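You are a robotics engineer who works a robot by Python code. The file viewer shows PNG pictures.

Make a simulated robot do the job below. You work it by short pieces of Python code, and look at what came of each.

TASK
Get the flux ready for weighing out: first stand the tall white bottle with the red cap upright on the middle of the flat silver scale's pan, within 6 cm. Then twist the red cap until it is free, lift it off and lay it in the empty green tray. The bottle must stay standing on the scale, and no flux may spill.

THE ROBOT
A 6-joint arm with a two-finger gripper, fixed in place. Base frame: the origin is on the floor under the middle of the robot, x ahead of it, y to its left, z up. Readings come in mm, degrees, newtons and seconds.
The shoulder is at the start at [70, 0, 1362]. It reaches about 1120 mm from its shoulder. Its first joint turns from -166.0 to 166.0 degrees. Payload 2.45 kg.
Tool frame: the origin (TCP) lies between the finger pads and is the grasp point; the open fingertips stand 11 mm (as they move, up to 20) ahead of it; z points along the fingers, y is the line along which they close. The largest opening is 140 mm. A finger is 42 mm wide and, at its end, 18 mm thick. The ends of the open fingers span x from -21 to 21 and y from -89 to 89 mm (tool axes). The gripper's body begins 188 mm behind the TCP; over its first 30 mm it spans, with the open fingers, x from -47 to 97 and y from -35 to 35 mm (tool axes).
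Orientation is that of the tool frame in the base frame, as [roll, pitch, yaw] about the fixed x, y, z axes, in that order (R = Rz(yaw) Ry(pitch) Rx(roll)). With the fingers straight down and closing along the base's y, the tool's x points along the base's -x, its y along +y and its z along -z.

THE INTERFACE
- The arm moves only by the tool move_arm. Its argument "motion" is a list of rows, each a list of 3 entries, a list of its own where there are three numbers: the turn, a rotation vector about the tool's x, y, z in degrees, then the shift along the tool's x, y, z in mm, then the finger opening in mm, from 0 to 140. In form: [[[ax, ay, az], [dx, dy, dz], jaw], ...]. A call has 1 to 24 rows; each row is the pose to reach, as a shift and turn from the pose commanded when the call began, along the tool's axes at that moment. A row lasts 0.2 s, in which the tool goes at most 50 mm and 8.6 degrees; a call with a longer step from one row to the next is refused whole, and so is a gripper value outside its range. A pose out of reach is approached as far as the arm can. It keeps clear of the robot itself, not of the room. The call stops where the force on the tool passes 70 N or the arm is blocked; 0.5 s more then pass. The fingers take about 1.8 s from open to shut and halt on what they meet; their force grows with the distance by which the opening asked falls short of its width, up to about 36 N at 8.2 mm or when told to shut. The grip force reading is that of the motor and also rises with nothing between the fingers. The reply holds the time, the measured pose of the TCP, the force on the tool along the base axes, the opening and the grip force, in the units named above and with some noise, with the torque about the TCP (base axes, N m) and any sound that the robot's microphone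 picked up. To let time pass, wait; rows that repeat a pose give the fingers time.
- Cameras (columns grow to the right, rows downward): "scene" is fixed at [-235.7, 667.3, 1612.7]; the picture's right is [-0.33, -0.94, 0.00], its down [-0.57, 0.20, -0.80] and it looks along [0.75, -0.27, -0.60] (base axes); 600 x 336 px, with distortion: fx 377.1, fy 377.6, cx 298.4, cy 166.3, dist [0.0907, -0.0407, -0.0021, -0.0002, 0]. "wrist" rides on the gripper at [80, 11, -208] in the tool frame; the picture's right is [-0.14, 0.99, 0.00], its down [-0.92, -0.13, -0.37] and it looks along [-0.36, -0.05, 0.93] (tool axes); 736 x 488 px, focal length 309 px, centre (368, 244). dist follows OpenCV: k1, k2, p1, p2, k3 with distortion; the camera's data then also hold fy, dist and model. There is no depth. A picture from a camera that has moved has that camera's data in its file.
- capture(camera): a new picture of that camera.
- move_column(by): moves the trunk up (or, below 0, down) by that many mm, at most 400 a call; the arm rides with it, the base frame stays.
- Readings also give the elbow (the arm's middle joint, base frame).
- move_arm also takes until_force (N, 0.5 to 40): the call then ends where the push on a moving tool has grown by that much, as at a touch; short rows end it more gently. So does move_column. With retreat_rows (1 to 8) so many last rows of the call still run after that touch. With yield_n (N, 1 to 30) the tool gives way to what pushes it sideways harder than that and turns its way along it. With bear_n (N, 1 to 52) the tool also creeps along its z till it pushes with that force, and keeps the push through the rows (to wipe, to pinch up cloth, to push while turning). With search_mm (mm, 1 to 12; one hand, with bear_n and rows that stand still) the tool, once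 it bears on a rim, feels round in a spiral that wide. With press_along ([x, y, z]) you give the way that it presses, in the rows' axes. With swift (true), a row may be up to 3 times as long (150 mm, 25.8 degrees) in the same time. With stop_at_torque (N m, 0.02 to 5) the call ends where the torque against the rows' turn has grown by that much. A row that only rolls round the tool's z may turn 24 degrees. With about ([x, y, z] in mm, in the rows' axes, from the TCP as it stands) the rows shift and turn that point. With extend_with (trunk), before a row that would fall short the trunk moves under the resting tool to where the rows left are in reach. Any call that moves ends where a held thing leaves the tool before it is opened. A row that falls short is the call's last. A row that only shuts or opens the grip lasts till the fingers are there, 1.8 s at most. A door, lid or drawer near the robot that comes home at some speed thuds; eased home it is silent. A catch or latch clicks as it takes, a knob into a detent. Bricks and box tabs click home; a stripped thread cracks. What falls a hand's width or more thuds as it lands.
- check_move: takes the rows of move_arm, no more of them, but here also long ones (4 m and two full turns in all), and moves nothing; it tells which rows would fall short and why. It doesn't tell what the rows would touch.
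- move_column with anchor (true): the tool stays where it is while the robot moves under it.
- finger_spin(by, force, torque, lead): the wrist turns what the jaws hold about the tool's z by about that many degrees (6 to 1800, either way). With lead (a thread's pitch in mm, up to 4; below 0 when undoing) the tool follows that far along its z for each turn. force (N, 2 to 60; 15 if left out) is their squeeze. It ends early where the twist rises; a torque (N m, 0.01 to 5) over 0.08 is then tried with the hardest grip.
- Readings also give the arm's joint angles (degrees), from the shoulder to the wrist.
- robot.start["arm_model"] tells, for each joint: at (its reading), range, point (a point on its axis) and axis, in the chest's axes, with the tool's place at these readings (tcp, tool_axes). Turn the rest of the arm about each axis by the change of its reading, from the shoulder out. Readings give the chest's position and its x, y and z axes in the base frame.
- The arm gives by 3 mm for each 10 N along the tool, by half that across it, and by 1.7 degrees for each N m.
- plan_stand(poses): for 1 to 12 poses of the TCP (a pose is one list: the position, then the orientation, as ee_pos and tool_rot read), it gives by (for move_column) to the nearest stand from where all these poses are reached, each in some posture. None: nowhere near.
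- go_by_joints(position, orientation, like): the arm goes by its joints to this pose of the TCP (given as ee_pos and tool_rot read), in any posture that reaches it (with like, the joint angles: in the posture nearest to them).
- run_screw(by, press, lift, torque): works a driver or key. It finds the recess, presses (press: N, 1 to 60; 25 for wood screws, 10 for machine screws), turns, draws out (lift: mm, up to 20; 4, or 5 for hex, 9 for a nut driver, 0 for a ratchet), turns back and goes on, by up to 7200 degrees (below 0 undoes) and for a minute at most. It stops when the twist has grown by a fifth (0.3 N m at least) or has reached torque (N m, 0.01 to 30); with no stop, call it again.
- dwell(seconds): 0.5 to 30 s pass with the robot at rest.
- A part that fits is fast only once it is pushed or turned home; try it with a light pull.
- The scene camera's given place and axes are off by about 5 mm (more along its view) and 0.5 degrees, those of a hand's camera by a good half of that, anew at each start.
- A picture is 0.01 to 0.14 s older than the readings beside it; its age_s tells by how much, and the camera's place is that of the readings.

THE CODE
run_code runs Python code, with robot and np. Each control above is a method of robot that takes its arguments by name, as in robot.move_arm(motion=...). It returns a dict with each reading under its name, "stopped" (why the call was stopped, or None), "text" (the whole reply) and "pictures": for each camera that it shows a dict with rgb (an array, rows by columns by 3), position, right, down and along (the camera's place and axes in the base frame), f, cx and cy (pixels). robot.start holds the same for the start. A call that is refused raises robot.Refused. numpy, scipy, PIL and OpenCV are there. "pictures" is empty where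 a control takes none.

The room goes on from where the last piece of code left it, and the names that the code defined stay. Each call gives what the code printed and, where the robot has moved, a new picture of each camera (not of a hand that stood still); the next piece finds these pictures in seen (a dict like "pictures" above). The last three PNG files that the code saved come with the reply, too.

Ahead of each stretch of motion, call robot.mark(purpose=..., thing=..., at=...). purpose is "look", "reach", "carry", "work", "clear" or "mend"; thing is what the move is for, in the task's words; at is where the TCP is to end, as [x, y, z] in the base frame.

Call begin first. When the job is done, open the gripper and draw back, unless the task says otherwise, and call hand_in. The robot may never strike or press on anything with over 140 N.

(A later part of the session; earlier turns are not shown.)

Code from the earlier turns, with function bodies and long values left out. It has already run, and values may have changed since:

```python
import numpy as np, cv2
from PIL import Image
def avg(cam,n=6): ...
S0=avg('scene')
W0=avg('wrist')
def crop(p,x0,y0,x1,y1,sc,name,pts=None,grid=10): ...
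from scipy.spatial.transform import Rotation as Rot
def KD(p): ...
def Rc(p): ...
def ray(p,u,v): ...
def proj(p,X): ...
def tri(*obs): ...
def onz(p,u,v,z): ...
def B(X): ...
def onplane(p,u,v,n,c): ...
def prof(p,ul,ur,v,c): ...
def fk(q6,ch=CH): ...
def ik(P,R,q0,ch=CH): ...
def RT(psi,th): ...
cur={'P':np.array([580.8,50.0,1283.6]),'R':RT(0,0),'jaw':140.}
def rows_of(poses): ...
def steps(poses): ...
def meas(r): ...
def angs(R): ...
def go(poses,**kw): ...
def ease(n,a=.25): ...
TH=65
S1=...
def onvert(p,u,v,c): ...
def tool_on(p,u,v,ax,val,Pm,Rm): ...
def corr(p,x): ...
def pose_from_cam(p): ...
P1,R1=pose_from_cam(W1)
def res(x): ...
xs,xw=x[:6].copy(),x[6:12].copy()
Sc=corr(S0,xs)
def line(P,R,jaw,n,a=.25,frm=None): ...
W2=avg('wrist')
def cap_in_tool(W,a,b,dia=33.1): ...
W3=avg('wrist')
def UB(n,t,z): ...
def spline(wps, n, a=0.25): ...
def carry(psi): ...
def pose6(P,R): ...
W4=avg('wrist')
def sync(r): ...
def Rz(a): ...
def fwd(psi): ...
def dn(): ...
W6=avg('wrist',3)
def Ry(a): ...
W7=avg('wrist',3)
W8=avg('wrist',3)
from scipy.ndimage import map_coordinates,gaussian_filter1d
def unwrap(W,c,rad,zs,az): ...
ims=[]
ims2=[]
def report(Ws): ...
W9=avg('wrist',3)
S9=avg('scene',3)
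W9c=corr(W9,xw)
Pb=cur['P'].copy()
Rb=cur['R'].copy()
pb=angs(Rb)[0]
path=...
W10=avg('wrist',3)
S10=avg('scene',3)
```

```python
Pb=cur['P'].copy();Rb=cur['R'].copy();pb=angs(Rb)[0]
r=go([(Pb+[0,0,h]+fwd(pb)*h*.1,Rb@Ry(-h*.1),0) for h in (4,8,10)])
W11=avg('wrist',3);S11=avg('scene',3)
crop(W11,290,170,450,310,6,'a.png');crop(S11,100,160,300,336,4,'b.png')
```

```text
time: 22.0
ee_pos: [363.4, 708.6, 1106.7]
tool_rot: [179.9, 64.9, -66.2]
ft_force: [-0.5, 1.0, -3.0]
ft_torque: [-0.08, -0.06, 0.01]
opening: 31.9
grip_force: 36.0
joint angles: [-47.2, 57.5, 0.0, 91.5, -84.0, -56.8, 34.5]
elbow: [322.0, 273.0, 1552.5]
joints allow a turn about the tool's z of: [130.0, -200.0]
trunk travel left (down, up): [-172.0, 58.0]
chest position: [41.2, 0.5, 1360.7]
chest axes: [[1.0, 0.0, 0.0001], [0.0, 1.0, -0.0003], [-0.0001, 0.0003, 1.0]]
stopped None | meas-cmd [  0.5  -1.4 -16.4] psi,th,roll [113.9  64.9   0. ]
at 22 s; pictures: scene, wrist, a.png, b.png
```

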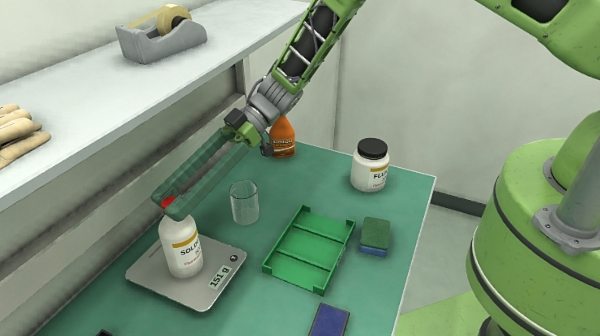

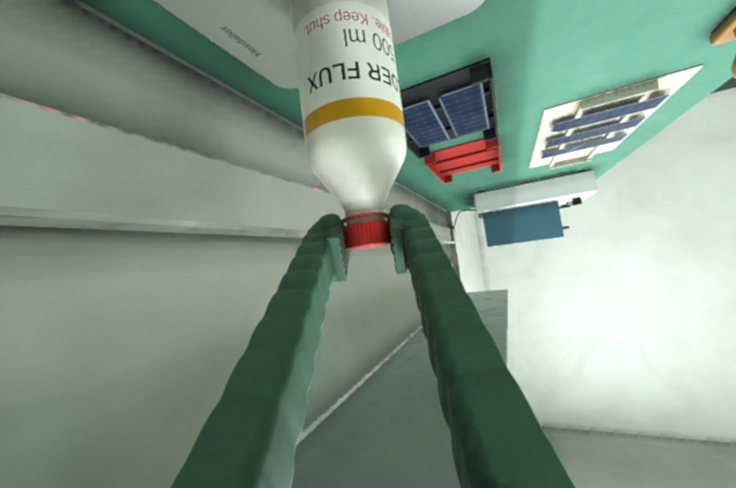

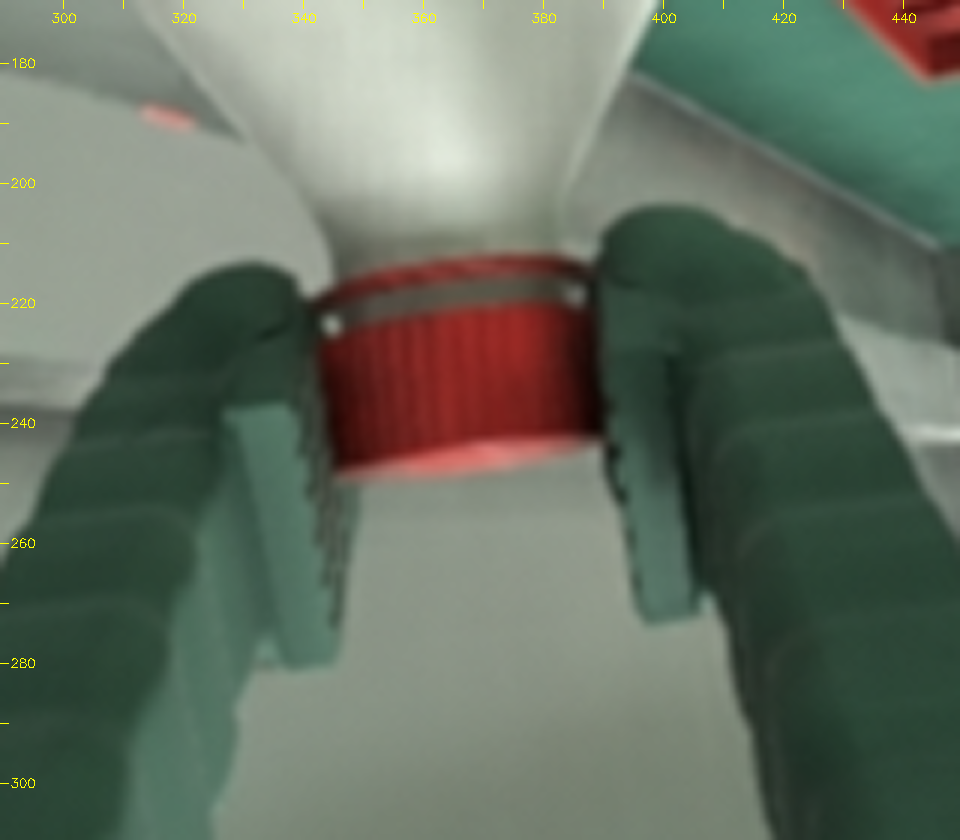

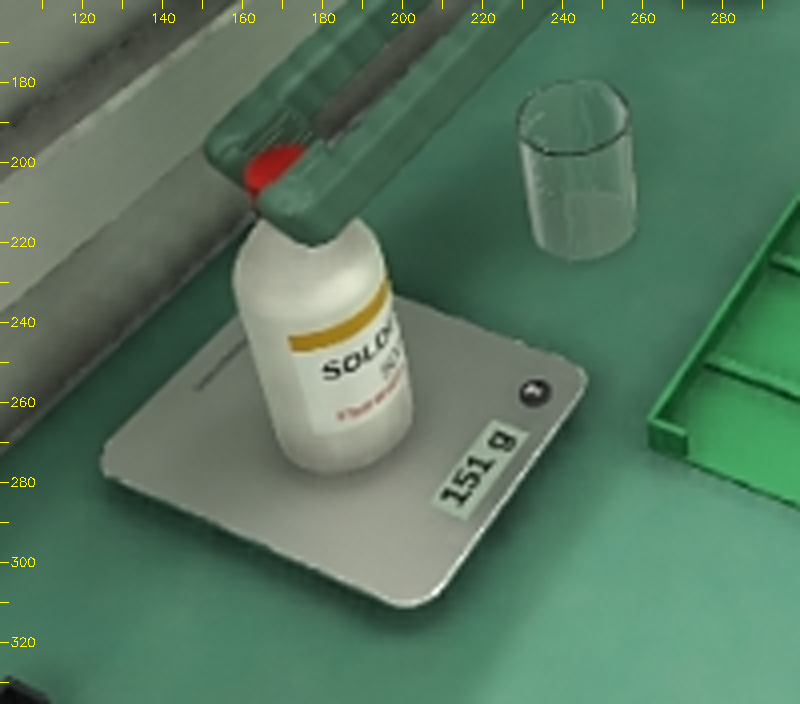

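```python
Pq,Rq=pose_from_cam(W11);sync(r);cur['P']=(cur['P']+Pq)/2;cur['R']=Rot.from_matrix([cur['R'],Rq]).mean().as_matrix();print(cur['P'],angs(cur['R']))
AX=np.array([363.5,708.6,1111.5])
def back(P,psi=30):
    a=(cur['P'],cur['R'],54)
    return [a]+line(P,RT(psi,TH),54,13,.2,frm=a)
path=back(AX);print(steps(path));c=robot.check_move(motion=rows_of(path))['text'];print(c)
if 'every row' in c:
    robot.mark(purpose='work',thing='red cap',at=AX.tolist())
    r=go(path)
    W12=avg('wrist',3);S12=avg('scene',3)
    crop(W12,290,170,450,310,6,'a.png');crop(S12,100,160,300,336,4,'b.png')
```

```text
[ 362.2  709.  1106.7] [114.   64.9  -0. ]
(np.float64(0.48003828597112985), np.float64(8.073266201630297))
every row is in reach
time: 25.9
ee_pos: [364.7, 707.9, 1112.9]
tool_rot: [179.9, 64.8, -149.6]
ft_force: [0.6, -0.3, 0.0]
ft_torque: [-0.01, 0.05, 0.01]
opening: 54.4
grip_force: 0.0
joint angles: [-85.4, 53.7, 0.0, 100.5, 69.2, -52.4, -26.8]
elbow: [99.6, 358.5, 1578.2]
joints allow a turn about the tool's z of: [200.0, -140.0]
trunk travel left (down, up): [-172.0, 58.0]
chest position: [41.4, 0.0, 1360.8]
chest axes: [[1.0, 0.0001, -0.0001], [-0.0001, 1.0, 0.0001], [0.0001, -0.0001, 1.0]]
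stopped None | meas-cmd [ 1.2 -0.7  1.4] psi,th,roll [30.5 64.8  0. ]
at 26 s; pictures: scene, wrist, a.png, b.png
```

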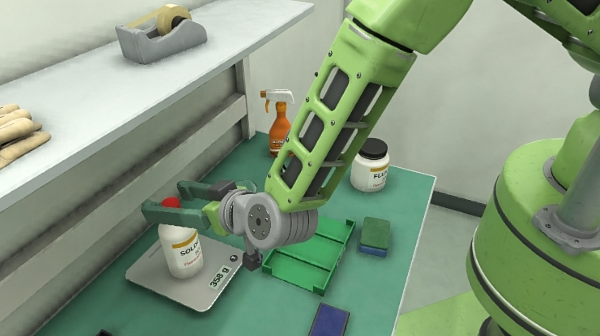

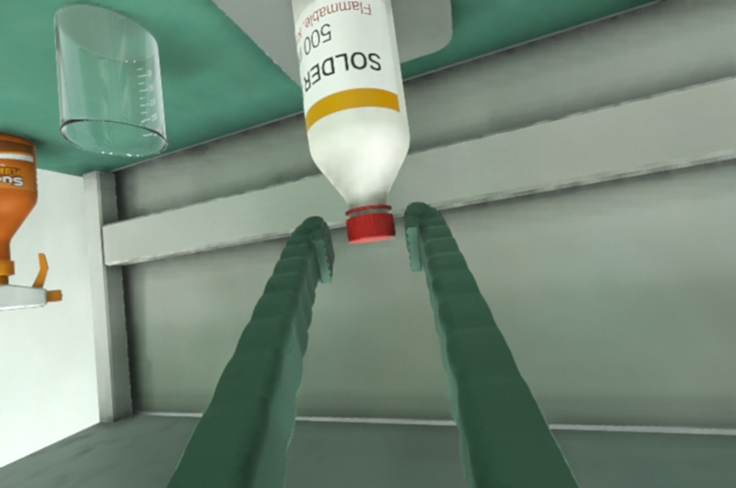

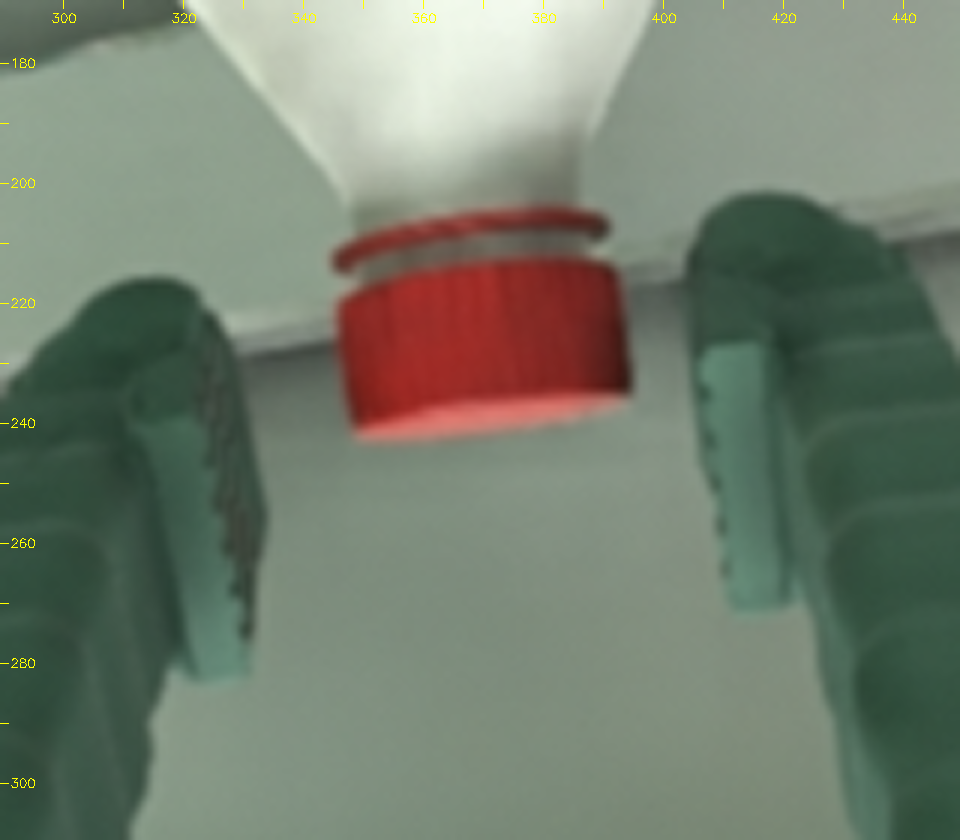

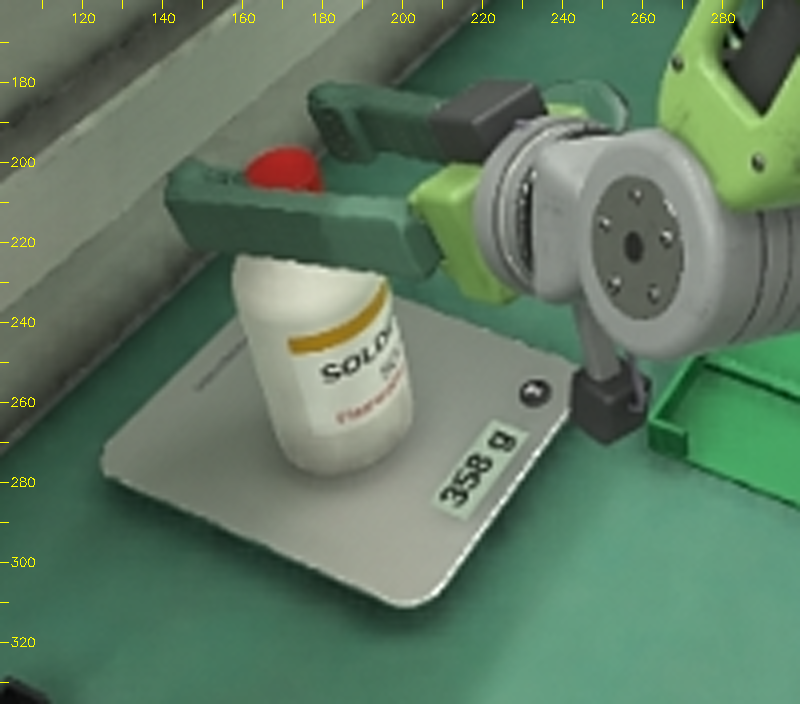

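```python
X,t=cap_in_tool(W12,(348.4,242.3),(394.7,235.7));Pq,Rq=pose_from_cam(W12);print(X,t,X-Pq)
off=X-Pq
AXc=cur['P']+np.array([off[0],off[1],0])
def stroke(AXc,dz_end=0.3):
    R0_=cur['R'];us=ease(13,.2)
    p=[(AXc,R0_,40),(AXc,R0_,0)]
    for i,u in enumerate(us):
        dz=np.interp(i,[0,1,9,12],[-1,-2,-1,dz_end])
        p.append((AXc+[0,0,dz],Rz(84*u)@R0_,0))
    return p
robot.mark(purpose='work',thing='red cap',at=AXc.tolist())
r=go(stroke(AXc,1.0))
W13=avg('wrist',3);S13=avg('scene',3)
crop(W13,290,170,450,310,6,'a.png');crop(S13,100,160,300,336,4,'b.png')
```

```text
[ 360.3  709.8 1109.7] [2.8 3.3 0.4] [-2.4  2.4 -2.7]
time: 29.8
ee_pos: [362.4, 711.3, 1112.8]
tool_rot: [179.9, 64.8, -66.3]
ft_force: [1.0, 0.3, 2.4]
ft_torque: [0.0, -0.04, -0.01]
opening: 32.3
grip_force: 35.6
joint angles: [-47.4, 57.0, 0.0, 91.4, -84.3, -56.5, 35.2]
elbow: [320.4, 273.4, 1554.2]
joints allow a turn about the tool's z of: [130.0, -200.0]
trunk travel left (down, up): [-172.0, 58.0]
chest position: [41.5, 0.0, 1360.7]
chest axes: [[1.0, 0.0, -0.0002], [0.0, 1.0, 0.0001], [0.0002, -0.0001, 1.0]]
stopped None | meas-cmd [1.3 0.3 0.3] psi,th,roll [113.8  64.8   0. ]
at 30 s; pictures: scene, wrist, a.png, b.png
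```

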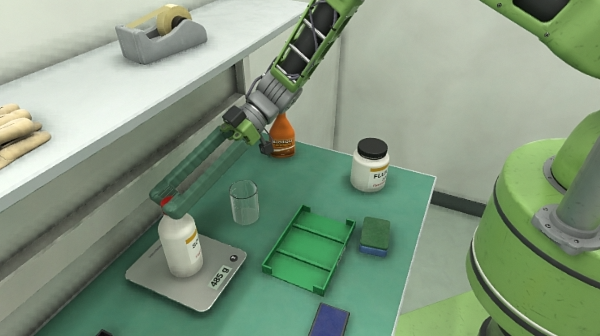

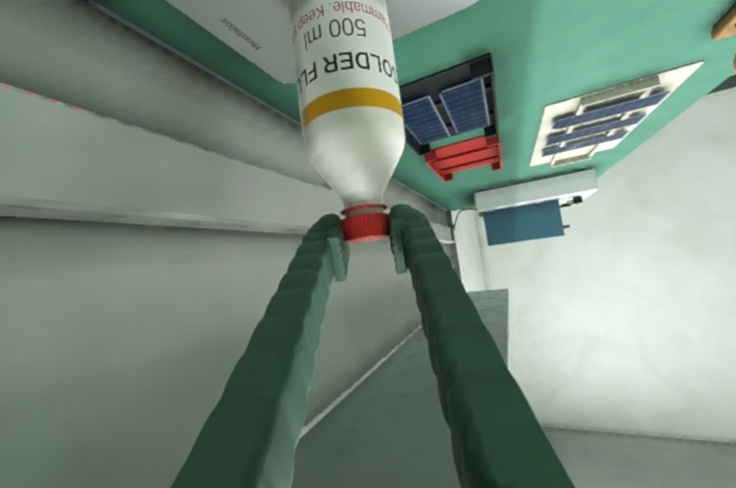

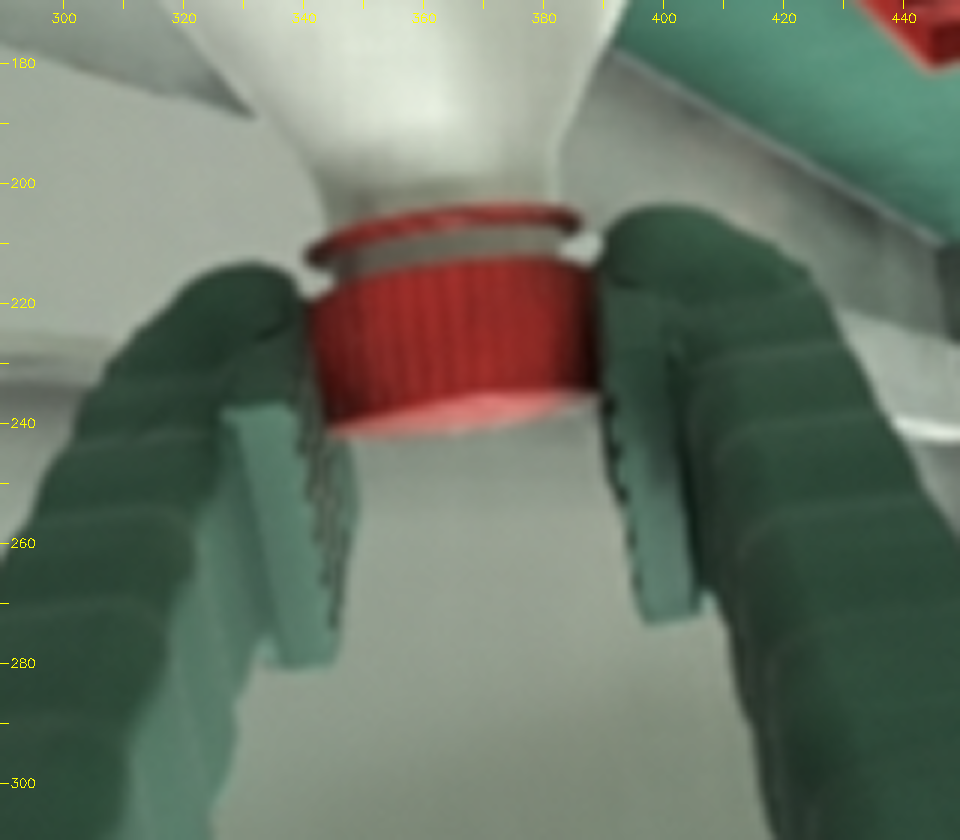

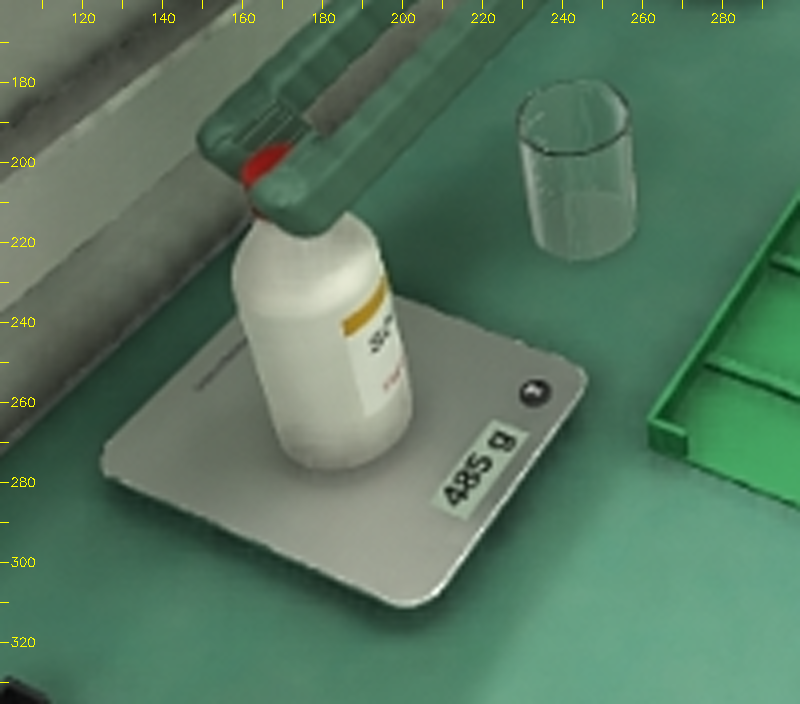

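```python
def capfit(W):
    # fit the cap's outline for its place in the tool frame
    im=W['rgb'].astype(float);m=im[...,0]-(im[...,1]+im[...,2])/2;red=np.clip(m/(im[...,0]+1)/.55,0,1)
    P,R=pose_from_cam(W);Wc=corr(W,xw);ps=angs(R)[0];y=np.cross([0,0,1],fwd(ps));ys=np.arange(-24,24,.05);out=[]
    for dz in (-7,-8,-9,-10,-11,-12,-13):
        uv=proj(Wc,P+[0,0,dz]+ys[:,None]*y);g=map_coordinates(red,[uv[:,1],uv[:,0]],order=1);k=np.where(g>.5)[0];out.append((ys[k[0]],ys[k[-1]]))
    l,rr=np.mean(out,0);zs=np.arange(-32,10,.05)
    uv=proj(Wc,P+y*(l+rr)/2-fwd(ps)*16.5+zs[:,None]*[0,0,1]);g=map_coordinates(red,[uv[:,1],uv[:,0]],order=1)>.5
    return round((l+rr)/2,2),round(rr-l,2),zs[np.where(np.diff(g))[0]]
print(capfit(W2),capfit(W12),capfit(W13))
robot.mark(purpose='work',thing='red cap',at=AXc.tolist())
r=go(back(AXc))
W14=avg('wrist',3);S14=avg('scene',3);print(capfit(W14),pose_from_cam(W14)[0])
def stroke(A,dz_end=3,push=7.5):
    R0_=cur['R'];us=ease(13,.2);ps=angs(R0_)[0]
    p=[(A,R0_,40),(A,R0_,0),(A+[0,0,-push*.7],R0_@Ry(push*.07),0)]
    for i,u in enumerate(us):
        dz=np.interp(i,[0,11,12],[-push,-push+1,-push*.6])
        p.append((A+[0,0,dz]+fwd(ps+84*u)*dz*.08,Rz(84*u)@R0_@Ry(-dz*.1),0))
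    p+=[(A+[0,0,0],Rz(84)@R0_,0),(A+[0,0,dz_end],Rz(84)@R0_,0)]
    return p
lat,wd,_=capfit(W14)
if abs(lat)<5:
    AXc=cur['P']+lat*np.cross([0,0,1],fwd(30))
    r=go(stroke(AXc))
    W15=avg('wrist',3);S15=avg('scene',3);print(capfit(W15))
    crop(W15,290,170,450,310,6,'a.png');crop(S15,100,160,300,336,4,'b.png')
```

```text
(np.float64(0.54), np.float64(33.03), array([-20.6, -17.5, -16. ,   2.4])) (np.float64(3.07), np.float64(34.31), array([-24.2, -21.2, -19.3,   0. ])) (np.float64(-0.12), np.float64(33.96), array([-25.3, -22.3, -19.7,  -0.9]))
time: 33.4
ee_pos: [362.2, 711.4, 1111.2]
tool_rot: [179.5, 64.7, -150.1]
ft_force: [-0.9, -0.4, -0.5]
ft_torque: [-0.02, 0.02, 0.02]
opening: 53.8
grip_force: 0.1
joint angles: [-85.7, 54.0, 0.0, 99.7, 69.9, -52.3, -27.3]
elbow: [97.1, 360.0, 1573.5]
joints allow a turn about the tool's z of: [200.0, -140.0]
trunk travel left (down, up): [-172.0, 58.0]
chest position: [41.4, 0.3, 1360.8]
chest axes: [[1.0, 0.0, -0.0001], [0.0, 1.0, -0.0001], [0.0001, 0.0001, 1.0]]
stopped None | meas-cmd [ 1.1  0.4 -0.3] psi,th,roll [30.4 64.7  0.2]
(np.float64(-2.42), np.float64(34.02), array([-23.5, -20.8, -17.9,   0.7])) [ 360.5  712.  1110.3]
time: 38.2
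ee_pos: [363.8, 708.3, 1113.4]
tool_rot: [179.8, 64.7, -66.1]
ft_force: [-0.5, 0.4, -3.6]
ft_torque: [0.04, -0.01, 0.01]
opening: 32.9
grip_force: 35.6
joint angles: [-47.2, 56.7, 0.0, 91.6, -84.8, -56.7, 35.4]
elbow: [321.5, 273.3, 1557.1]
joints allow a turn about the tool's z of: [130.0, -200.0]
trunk travel left (down, up): [-172.0, 58.0]
chest position: [41.5, 0.3, 1360.7]
chest axes: [[1.0, 0.0, -0.0002], [0.0, 1.0, -0.0002], [0.0002, 0.0002, 1.0]]
stopped None | meas-cmd [ 1.5 -0.6 -1.1] psi,th,roll [114.1  64.7   0.1]
(np.float64(0.07), np.float64(33.71), array([-24.9, -21.9, -18.1,   0.1]))
at 38 s; pictures: scene, wrist, a.png, b.png
```

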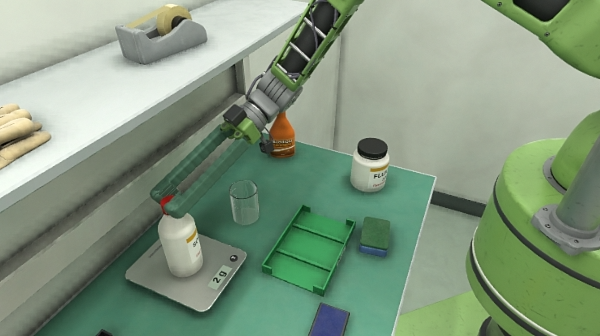

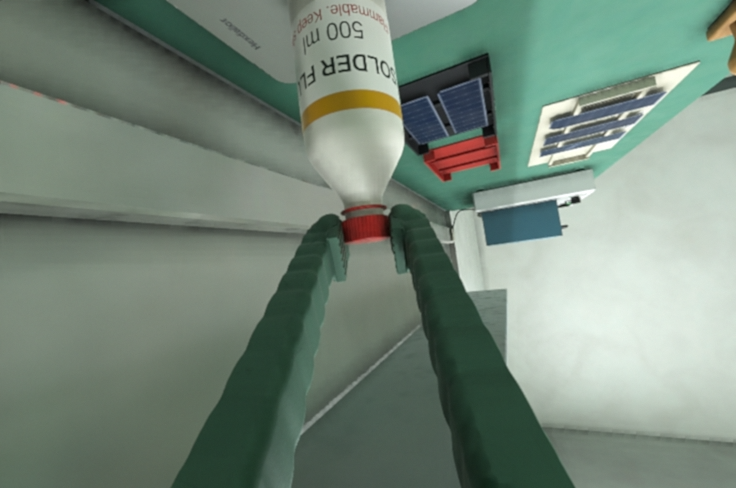

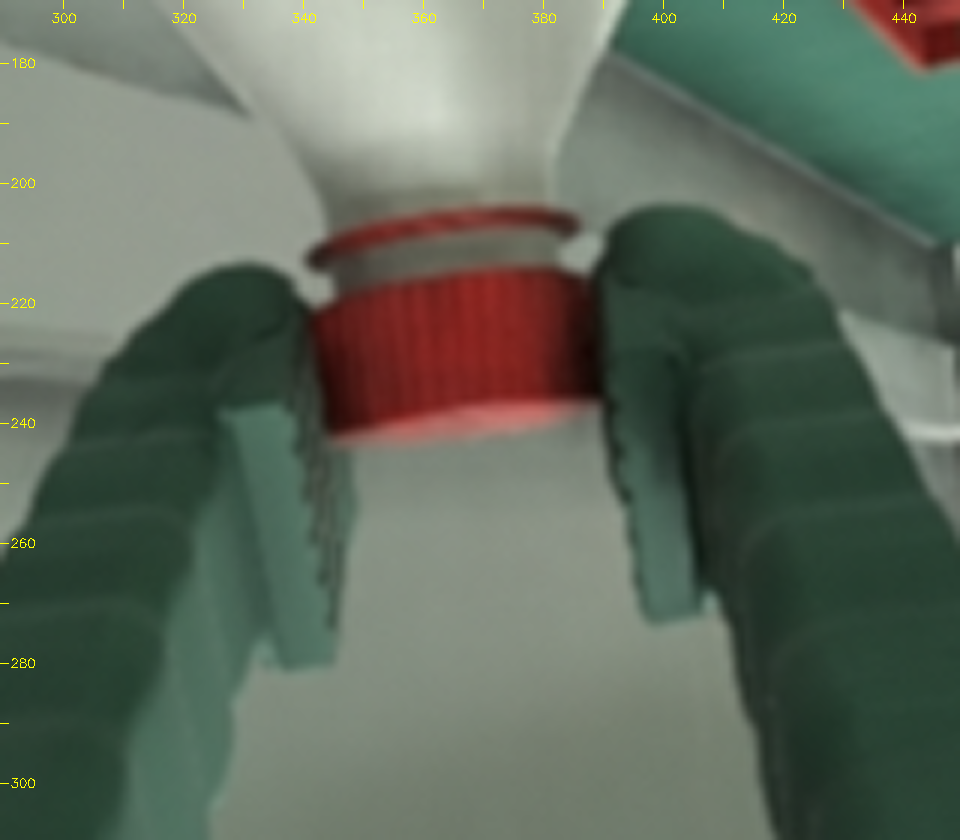

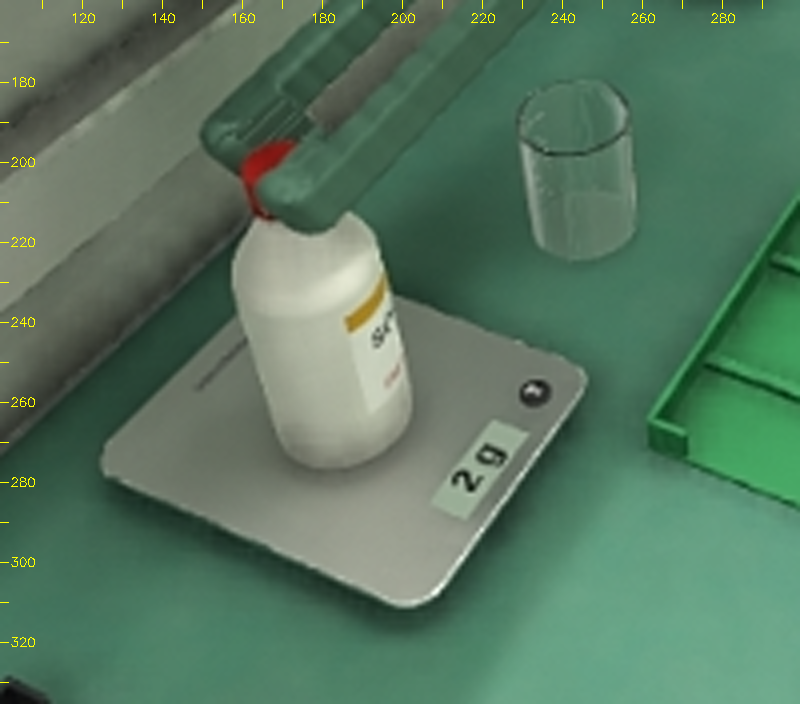

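```python
def cycle(dz_end=2.2,rise=1.0):
    global AXc,r,Wl,Sl
    AXc=AXc+[0,0,rise]
    robot.mark(purpose='work',thing='red cap',at=AXc.tolist())
    a=(np.array([*cur['P'][:2],AXc[2]+.7]),cur['R'],54)
    r=go([a]+line(AXc,RT(30,TH),54,13,.2,frm=a))
    if r['stopped']: return
    W=avg('wrist',3);lat,wd,zz=capfit(W);print('CAP',lat,wd,zz)
    if abs(lat)>5 or abs(wd-33.5)>2: return
    AXc=cur['P']+.7*lat*np.cross([0,0,1],fwd(30))
    r=go(stroke(AXc,dz_end))
    Wl=avg('wrist',3);Sl=avg('scene',3);print('CAP',capfit(Wl))
    crop(Wl,290,170,450,310,6,'a.png');crop(Sl,100,160,300,336,4,'b.png')
cycle()
```

```text
time: 41.6
ee_pos: [364.4, 708.1, 1113.1]
tool_rot: [-179.8, 64.8, -149.9]
ft_force: [-0.3, -0.4, -0.3]
ft_torque: [0.0, 0.01, -0.04]
opening: 54.3
grip_force: 0.1
joint angles: [-85.6, 53.7, 0.0, 99.9, 70.2, -52.5, -27.6]
elbow: [96.3, 360.2, 1578.6]
joints allow a turn about the tool's z of: [200.0, -140.0]
trunk travel left (down, up): [-172.0, 58.0]
chest position: [41.4, 0.0, 1360.8]
chest axes: [[1.0, 0.0001, -0.0001], [-0.0001, 1.0, 0.0001], [0.0001, -0.0001, 1.0]]
stopped None | meas-cmd [ 2.1 -0.8  0.6] psi,th,roll [29.9 64.8 -0.1]
CAP 1.57 34.2 [-25.5 -22.7 -18.9   0.1]
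time: 46.4
ee_pos: [363.6, 710.9, 1114.7]
tool_rot: [179.7, 65.0, -66.1]
ft_force: [-0.4, -0.1, -2.5]
ft_torque: [-0.01, -0.01, 0.0]
opening: 31.7
grip_force: 35.7
joint angles: [-47.3, 57.0, 0.0, 91.2, -84.7, -56.8, 35.6]
elbow: [320.6, 271.5, 1554.2]
joints allow a turn about the tool's z of: [130.0, -200.0]
trunk travel left (down, up): [-172.0, 58.0]
chest position: [41.4, 0.2, 1360.7]
chest axes: [[1.0, 0.0, -0.0001], [0.0, 1.0, -0.0001], [0.0001, 0.0001, 1.0]]
stopped None | meas-cmd [1.8 1.  0. ] psi,th,roll [114.2  65.    0.1]
CAP (np.float64(-0.0), np.float64(33.14), array([-26.8, -23.7, -18.9,  -0.6]))
at 46 s; pictures: scene, wrist, a.png, b.png
```

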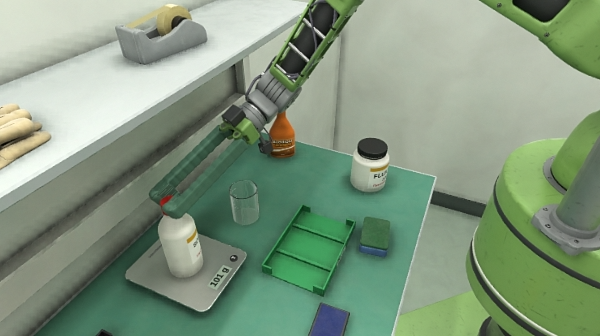

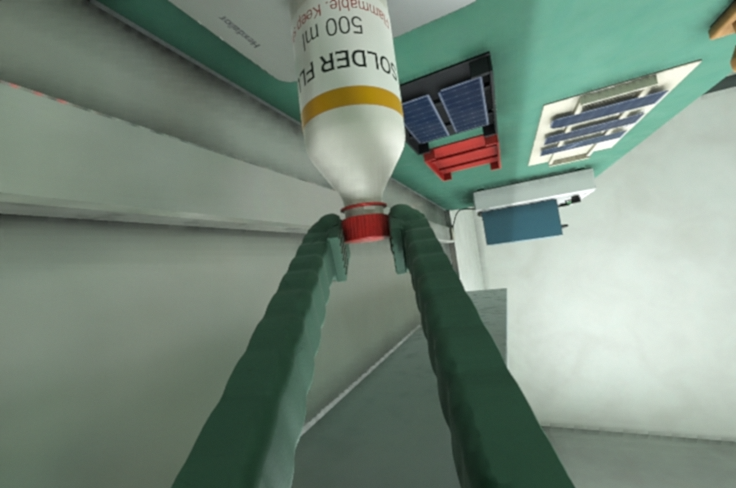

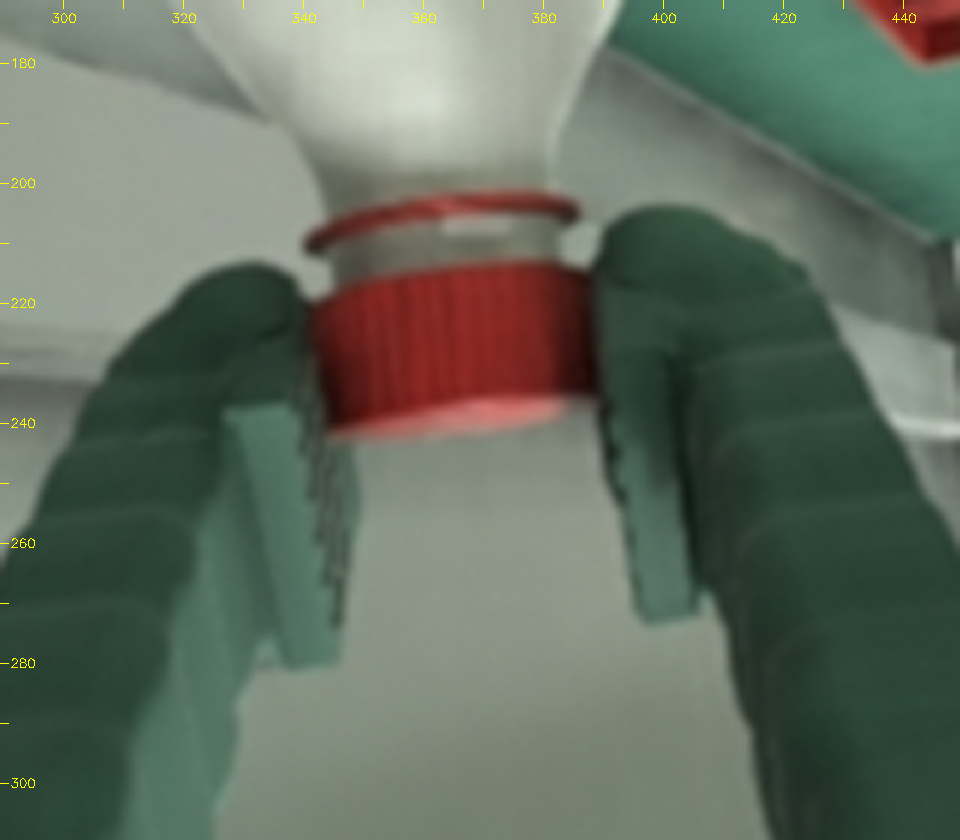

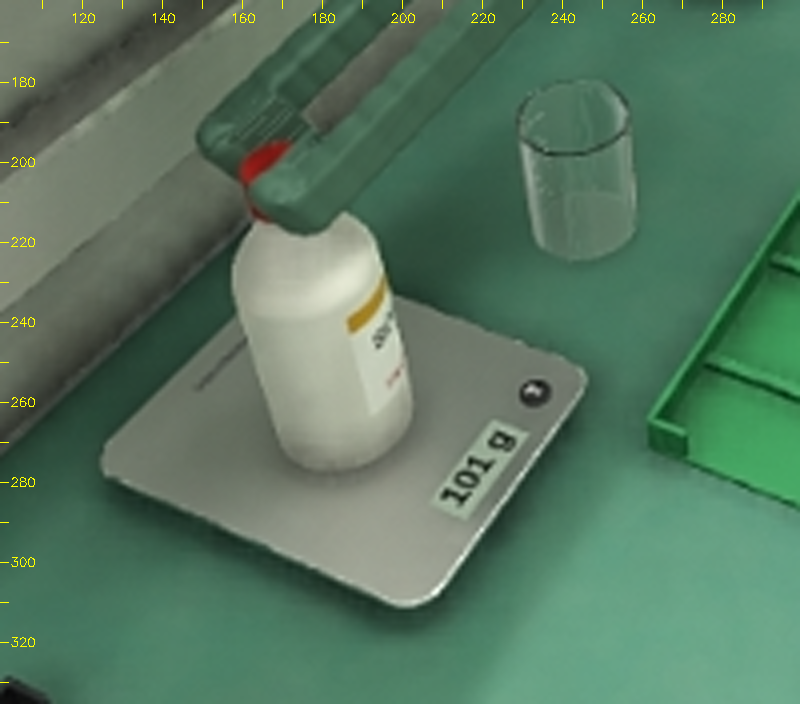

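```python
cycle()
```

```text
time: 50.2
ee_pos: [362.9, 711.4, 1113.7]
tool_rot: [179.7, 64.7, -150.0]
ft_force: [0.2, 0.7, 0.0]
ft_torque: [-0.03, 0.01, 0.02]
opening: 54.3
grip_force: 0.0
joint angles: [-85.6, 53.7, 0.0, 99.8, 69.9, -52.2, -27.5]
elbow: [98.4, 356.0, 1579.6]
joints allow a turn about the tool's z of: [200.0, -140.0]
trunk travel left (down, up): [-172.0, 58.0]
chest position: [41.2, 0.4, 1360.8]
chest axes: [[1.0, 0.0, 0.0001], [0.0, 1.0, -0.0003], [-0.0001, 0.0003, 1.0]]
stopped None | meas-cmd [1.1 1.5 0.2] psi,th,roll [30.3 64.7  0.1]
CAP -1.4 34.19 [-26.4 -23.5 -18.7   0.2]
time: 54.9
ee_pos: [362.3, 709.1, 1115.7]
tool_rot: [179.1, 65.1, -66.5]
ft_force: [0.9, 1.0, 0.6]
ft_torque: [0.01, 0.02, -0.01]
opening: 31.7
grip_force: 35.9
joint angles: [-47.1, 56.9, 0.0, 91.2, -84.9, -57.1, 35.8]
elbow: [322.4, 271.9, 1558.9]
joints allow a turn about the tool's z of: [130.0, -200.0]
trunk travel left (down, up): [-172.0, 58.0]
chest position: [41.0, 0.1, 1360.7]
chest axes: [[1.0, 0.0, 0.0002], [0.0, 1.0, 0.0], [-0.0002, 0.0, 1.0]]
stopped None | meas-cmd [0.1 0.1 0. ] psi,th,roll [114.3  65.1   0.4]
CAP (np.float64(-0.07), np.float64(33.47), array([-27.9, -25.2, -19.9,  -1.1]))
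at 55 s; pictures: scene, wrist, a.png, b.png
```

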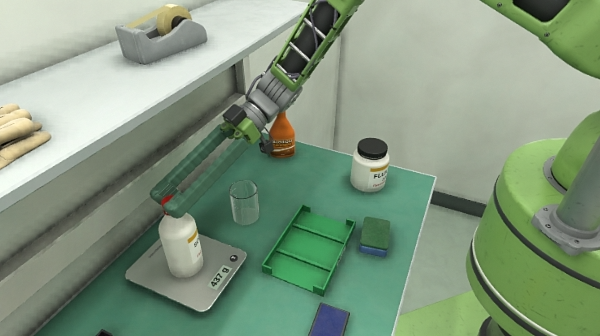

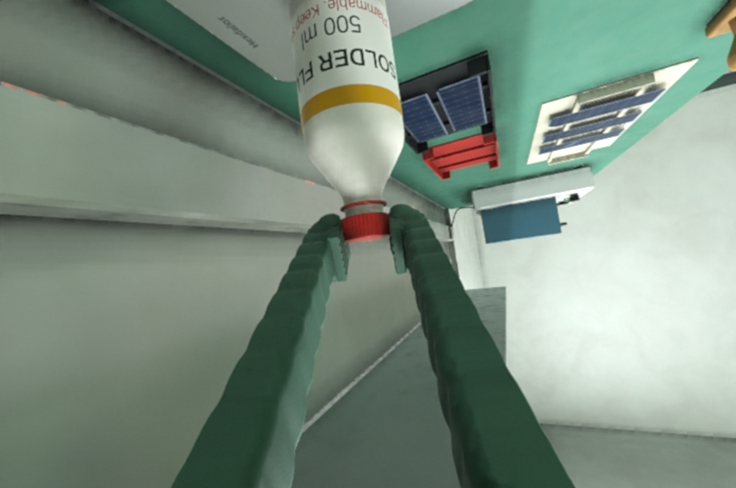

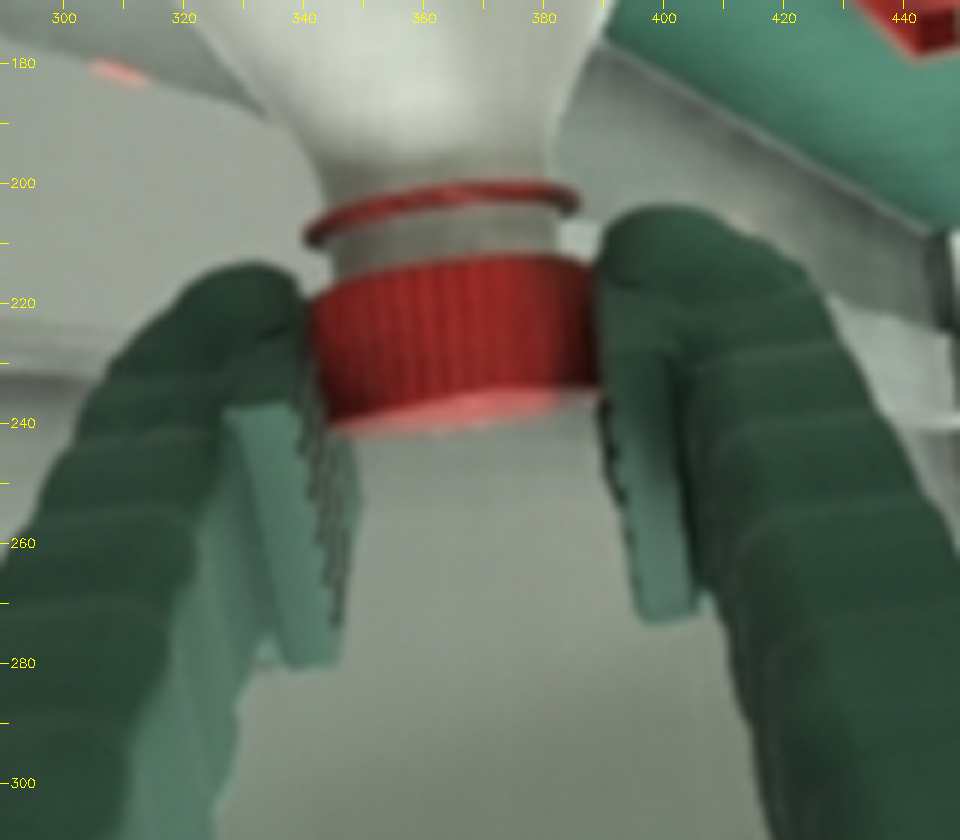

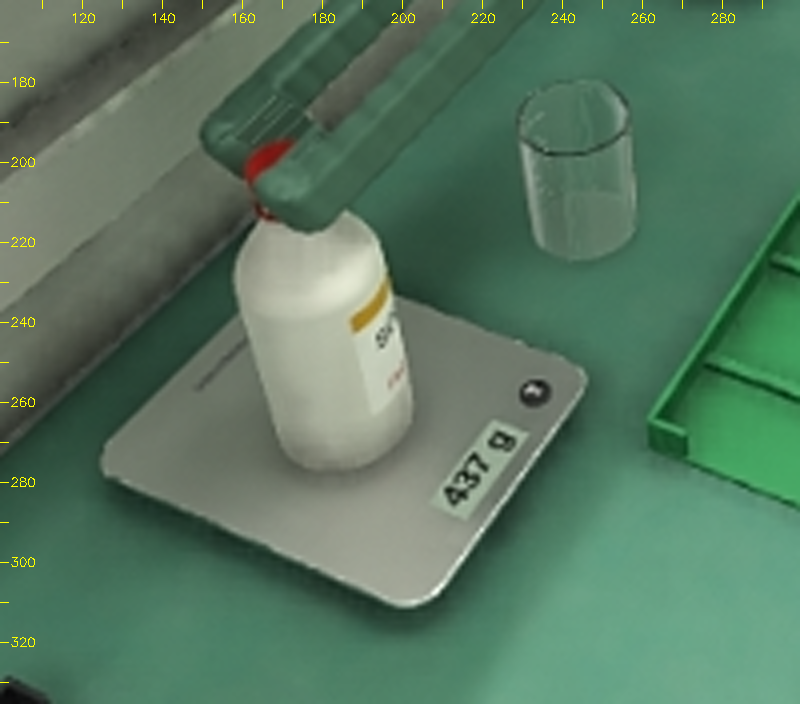

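```python
def lift(d):
    global r,Wl,Sl
    r=go([(cur['P']+[0,0,d],cur['R'],0)])
    Wl=avg('wrist',3);Sl=avg('scene',3);print('CAP',capfit(Wl))
    crop(Wl,290,170,450,310,6,'a.png');crop(Sl,100,160,300,336,4,'b.png')
lift(2)
```

```text
time: 55.5
ee_pos: [362.0, 709.3, 1118.0]
tool_rot: [179.1, 65.1, -66.6]
ft_force: [0.2, -0.4, 0.2]
ft_torque: [0.01, 0.01, -0.01]
opening: 31.7
grip_force: 35.7
joint angles: [-47.1, 56.7, 0.0, 91.4, -84.9, -57.1, 36.0]
elbow: [323.7, 269.3, 1557.1]
joints allow a turn about the tool's z of: [130.0, -200.0]
trunk travel left (down, up): [-172.0, 58.0]
chest position: [41.2, 0.2, 1360.8]
chest axes: [[1.0, 0.0, 0.0001], [0.0, 1.0, -0.0001], [-0.0001, 0.0001, 1.0]]
stopped None | meas-cmd [-0.2  0.3  0.3] psi,th,roll [114.2  65.1   0.4]
CAP (np.float64(-0.04), np.float64(33.46), array([-29.9, -27.1, -19.8,  -1.1]))
at 55 s; pictures: scene, wrist, a.png, b.png
```

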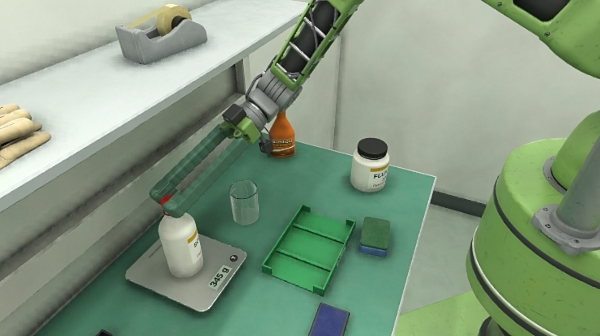

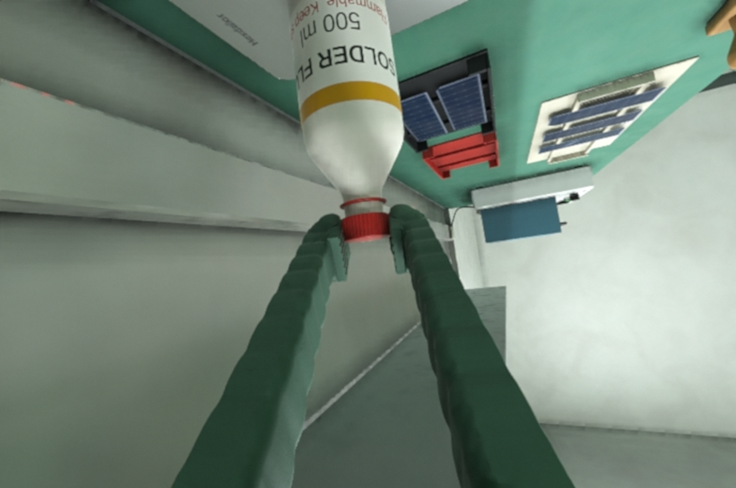

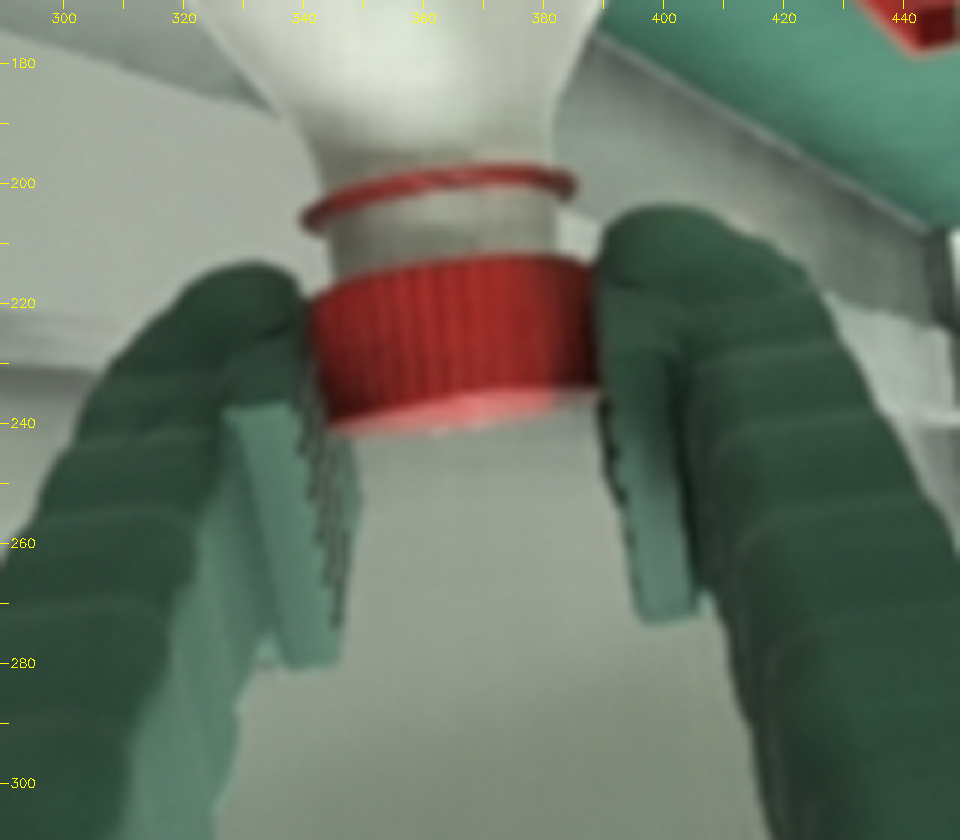

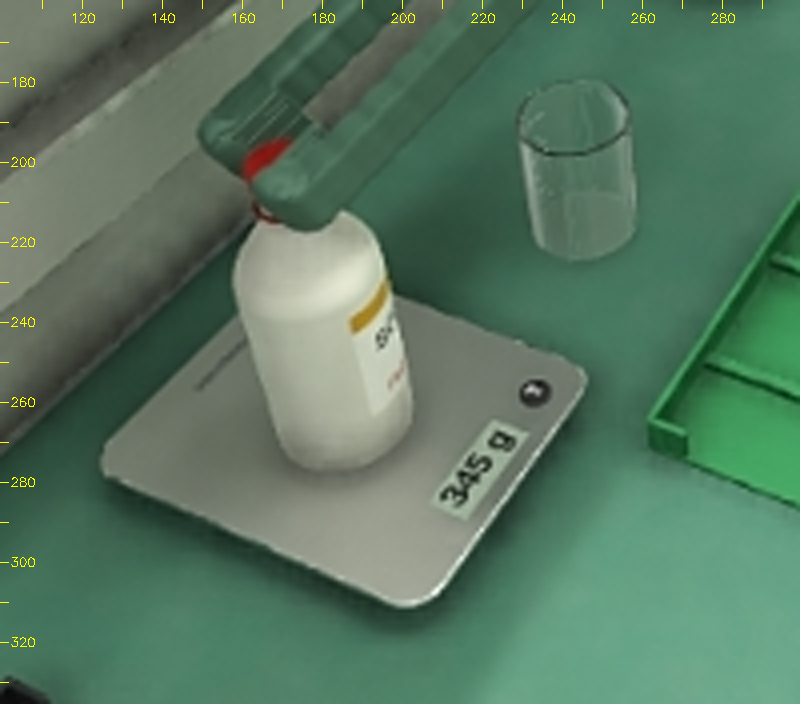

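```python
W0c=corr(W0,xw)
print('tray top corners',[B(onz(Sc,*q,921)) for q in [(302,204.5),(355,221),(323.5,290),(261.5,264)]])
print('tray bottom corners',[B(onz(Sc,*q,897)) for q in [(323,296),(262,271)]])
for z in (904,908):
    print(z,'ribs top',[B(onz(Sc,*q,z)) for q in [(293,223.5),(343,241),(276.5,248.5),(329,268.7)]],'W0',B(onz(W0c,588,0,z)),B(onz(W0c,601,19,z)))
print('rib foot',[B(onz(Sc,*q,900)) for q in [(293,226.5),(343,244),(276.5,251.7),(329,271.7)]])
print('sponge',[B(onz(Sc,*q,930)) for q in [(364,216),(390,220),(387,248),(359,243)]],B(onz(Sc,385,256.5,897)))
print('phone',[B(onz(Sc,*q,905)) for q in [(320,302),(349.5,312)]])
crop(S0,255,195,400,305,8,'a.png')
box=np.array([[x,y,z] for x in (-21,21) for y in (36,57) for z in (18,-20)]+[[97,11,-200],[108,11,-232],[80,11,-208]],float)
crop(S1,265,85,450,170,7,'b.png',pts=proj(Sc,P1+box@R1.T))
```

```text
tray top corners [array([294.5, 307.3, 921. ]), array([147.5, 306.2, 921. ]), array([145.3, 526.3, 921. ]), array([296.5, 522.7, 921. ])]
tray bottom corners [array([146.2, 524.5, 897. ]), array([296.5, 523.3, 897. ])]
904 ribs top [array([293.5, 365.5, 904. ]), array([156.9, 366.9, 904. ]), array([293.9, 456.5, 904. ]), array([158.3, 458.3, 904. ])] W0 [255.8 377.6 904. ] [292.1 374.  904. ]
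908 ribs top [array([291.8, 369. , 908. ]), array([155.9, 370.4, 908. ]), array([292.2, 459.5, 908. ]), array([157.4, 461.2, 908. ])] W0 [254.6 375.3 908. ] [290.7 371.7 908. ]
rib foot [array([290.6, 371.6, 900. ]), array([154.6, 372.5, 900. ]), array([291. , 462.2, 900. ]), array([156.3, 463. , 900. ])]
sponge [array([130.3, 288.5, 930. ]), array([ 67.7, 274.6, 930. ]), array([ 52.1, 366.4, 930. ]), array([114.8, 379.5, 930. ])] [ 52.9 363.9 897. ]
phone [array([144.9, 545.3, 905. ]), array([ 82.1, 540.7, 905. ])]
at 55 s; pictures: a.png, b.png
```

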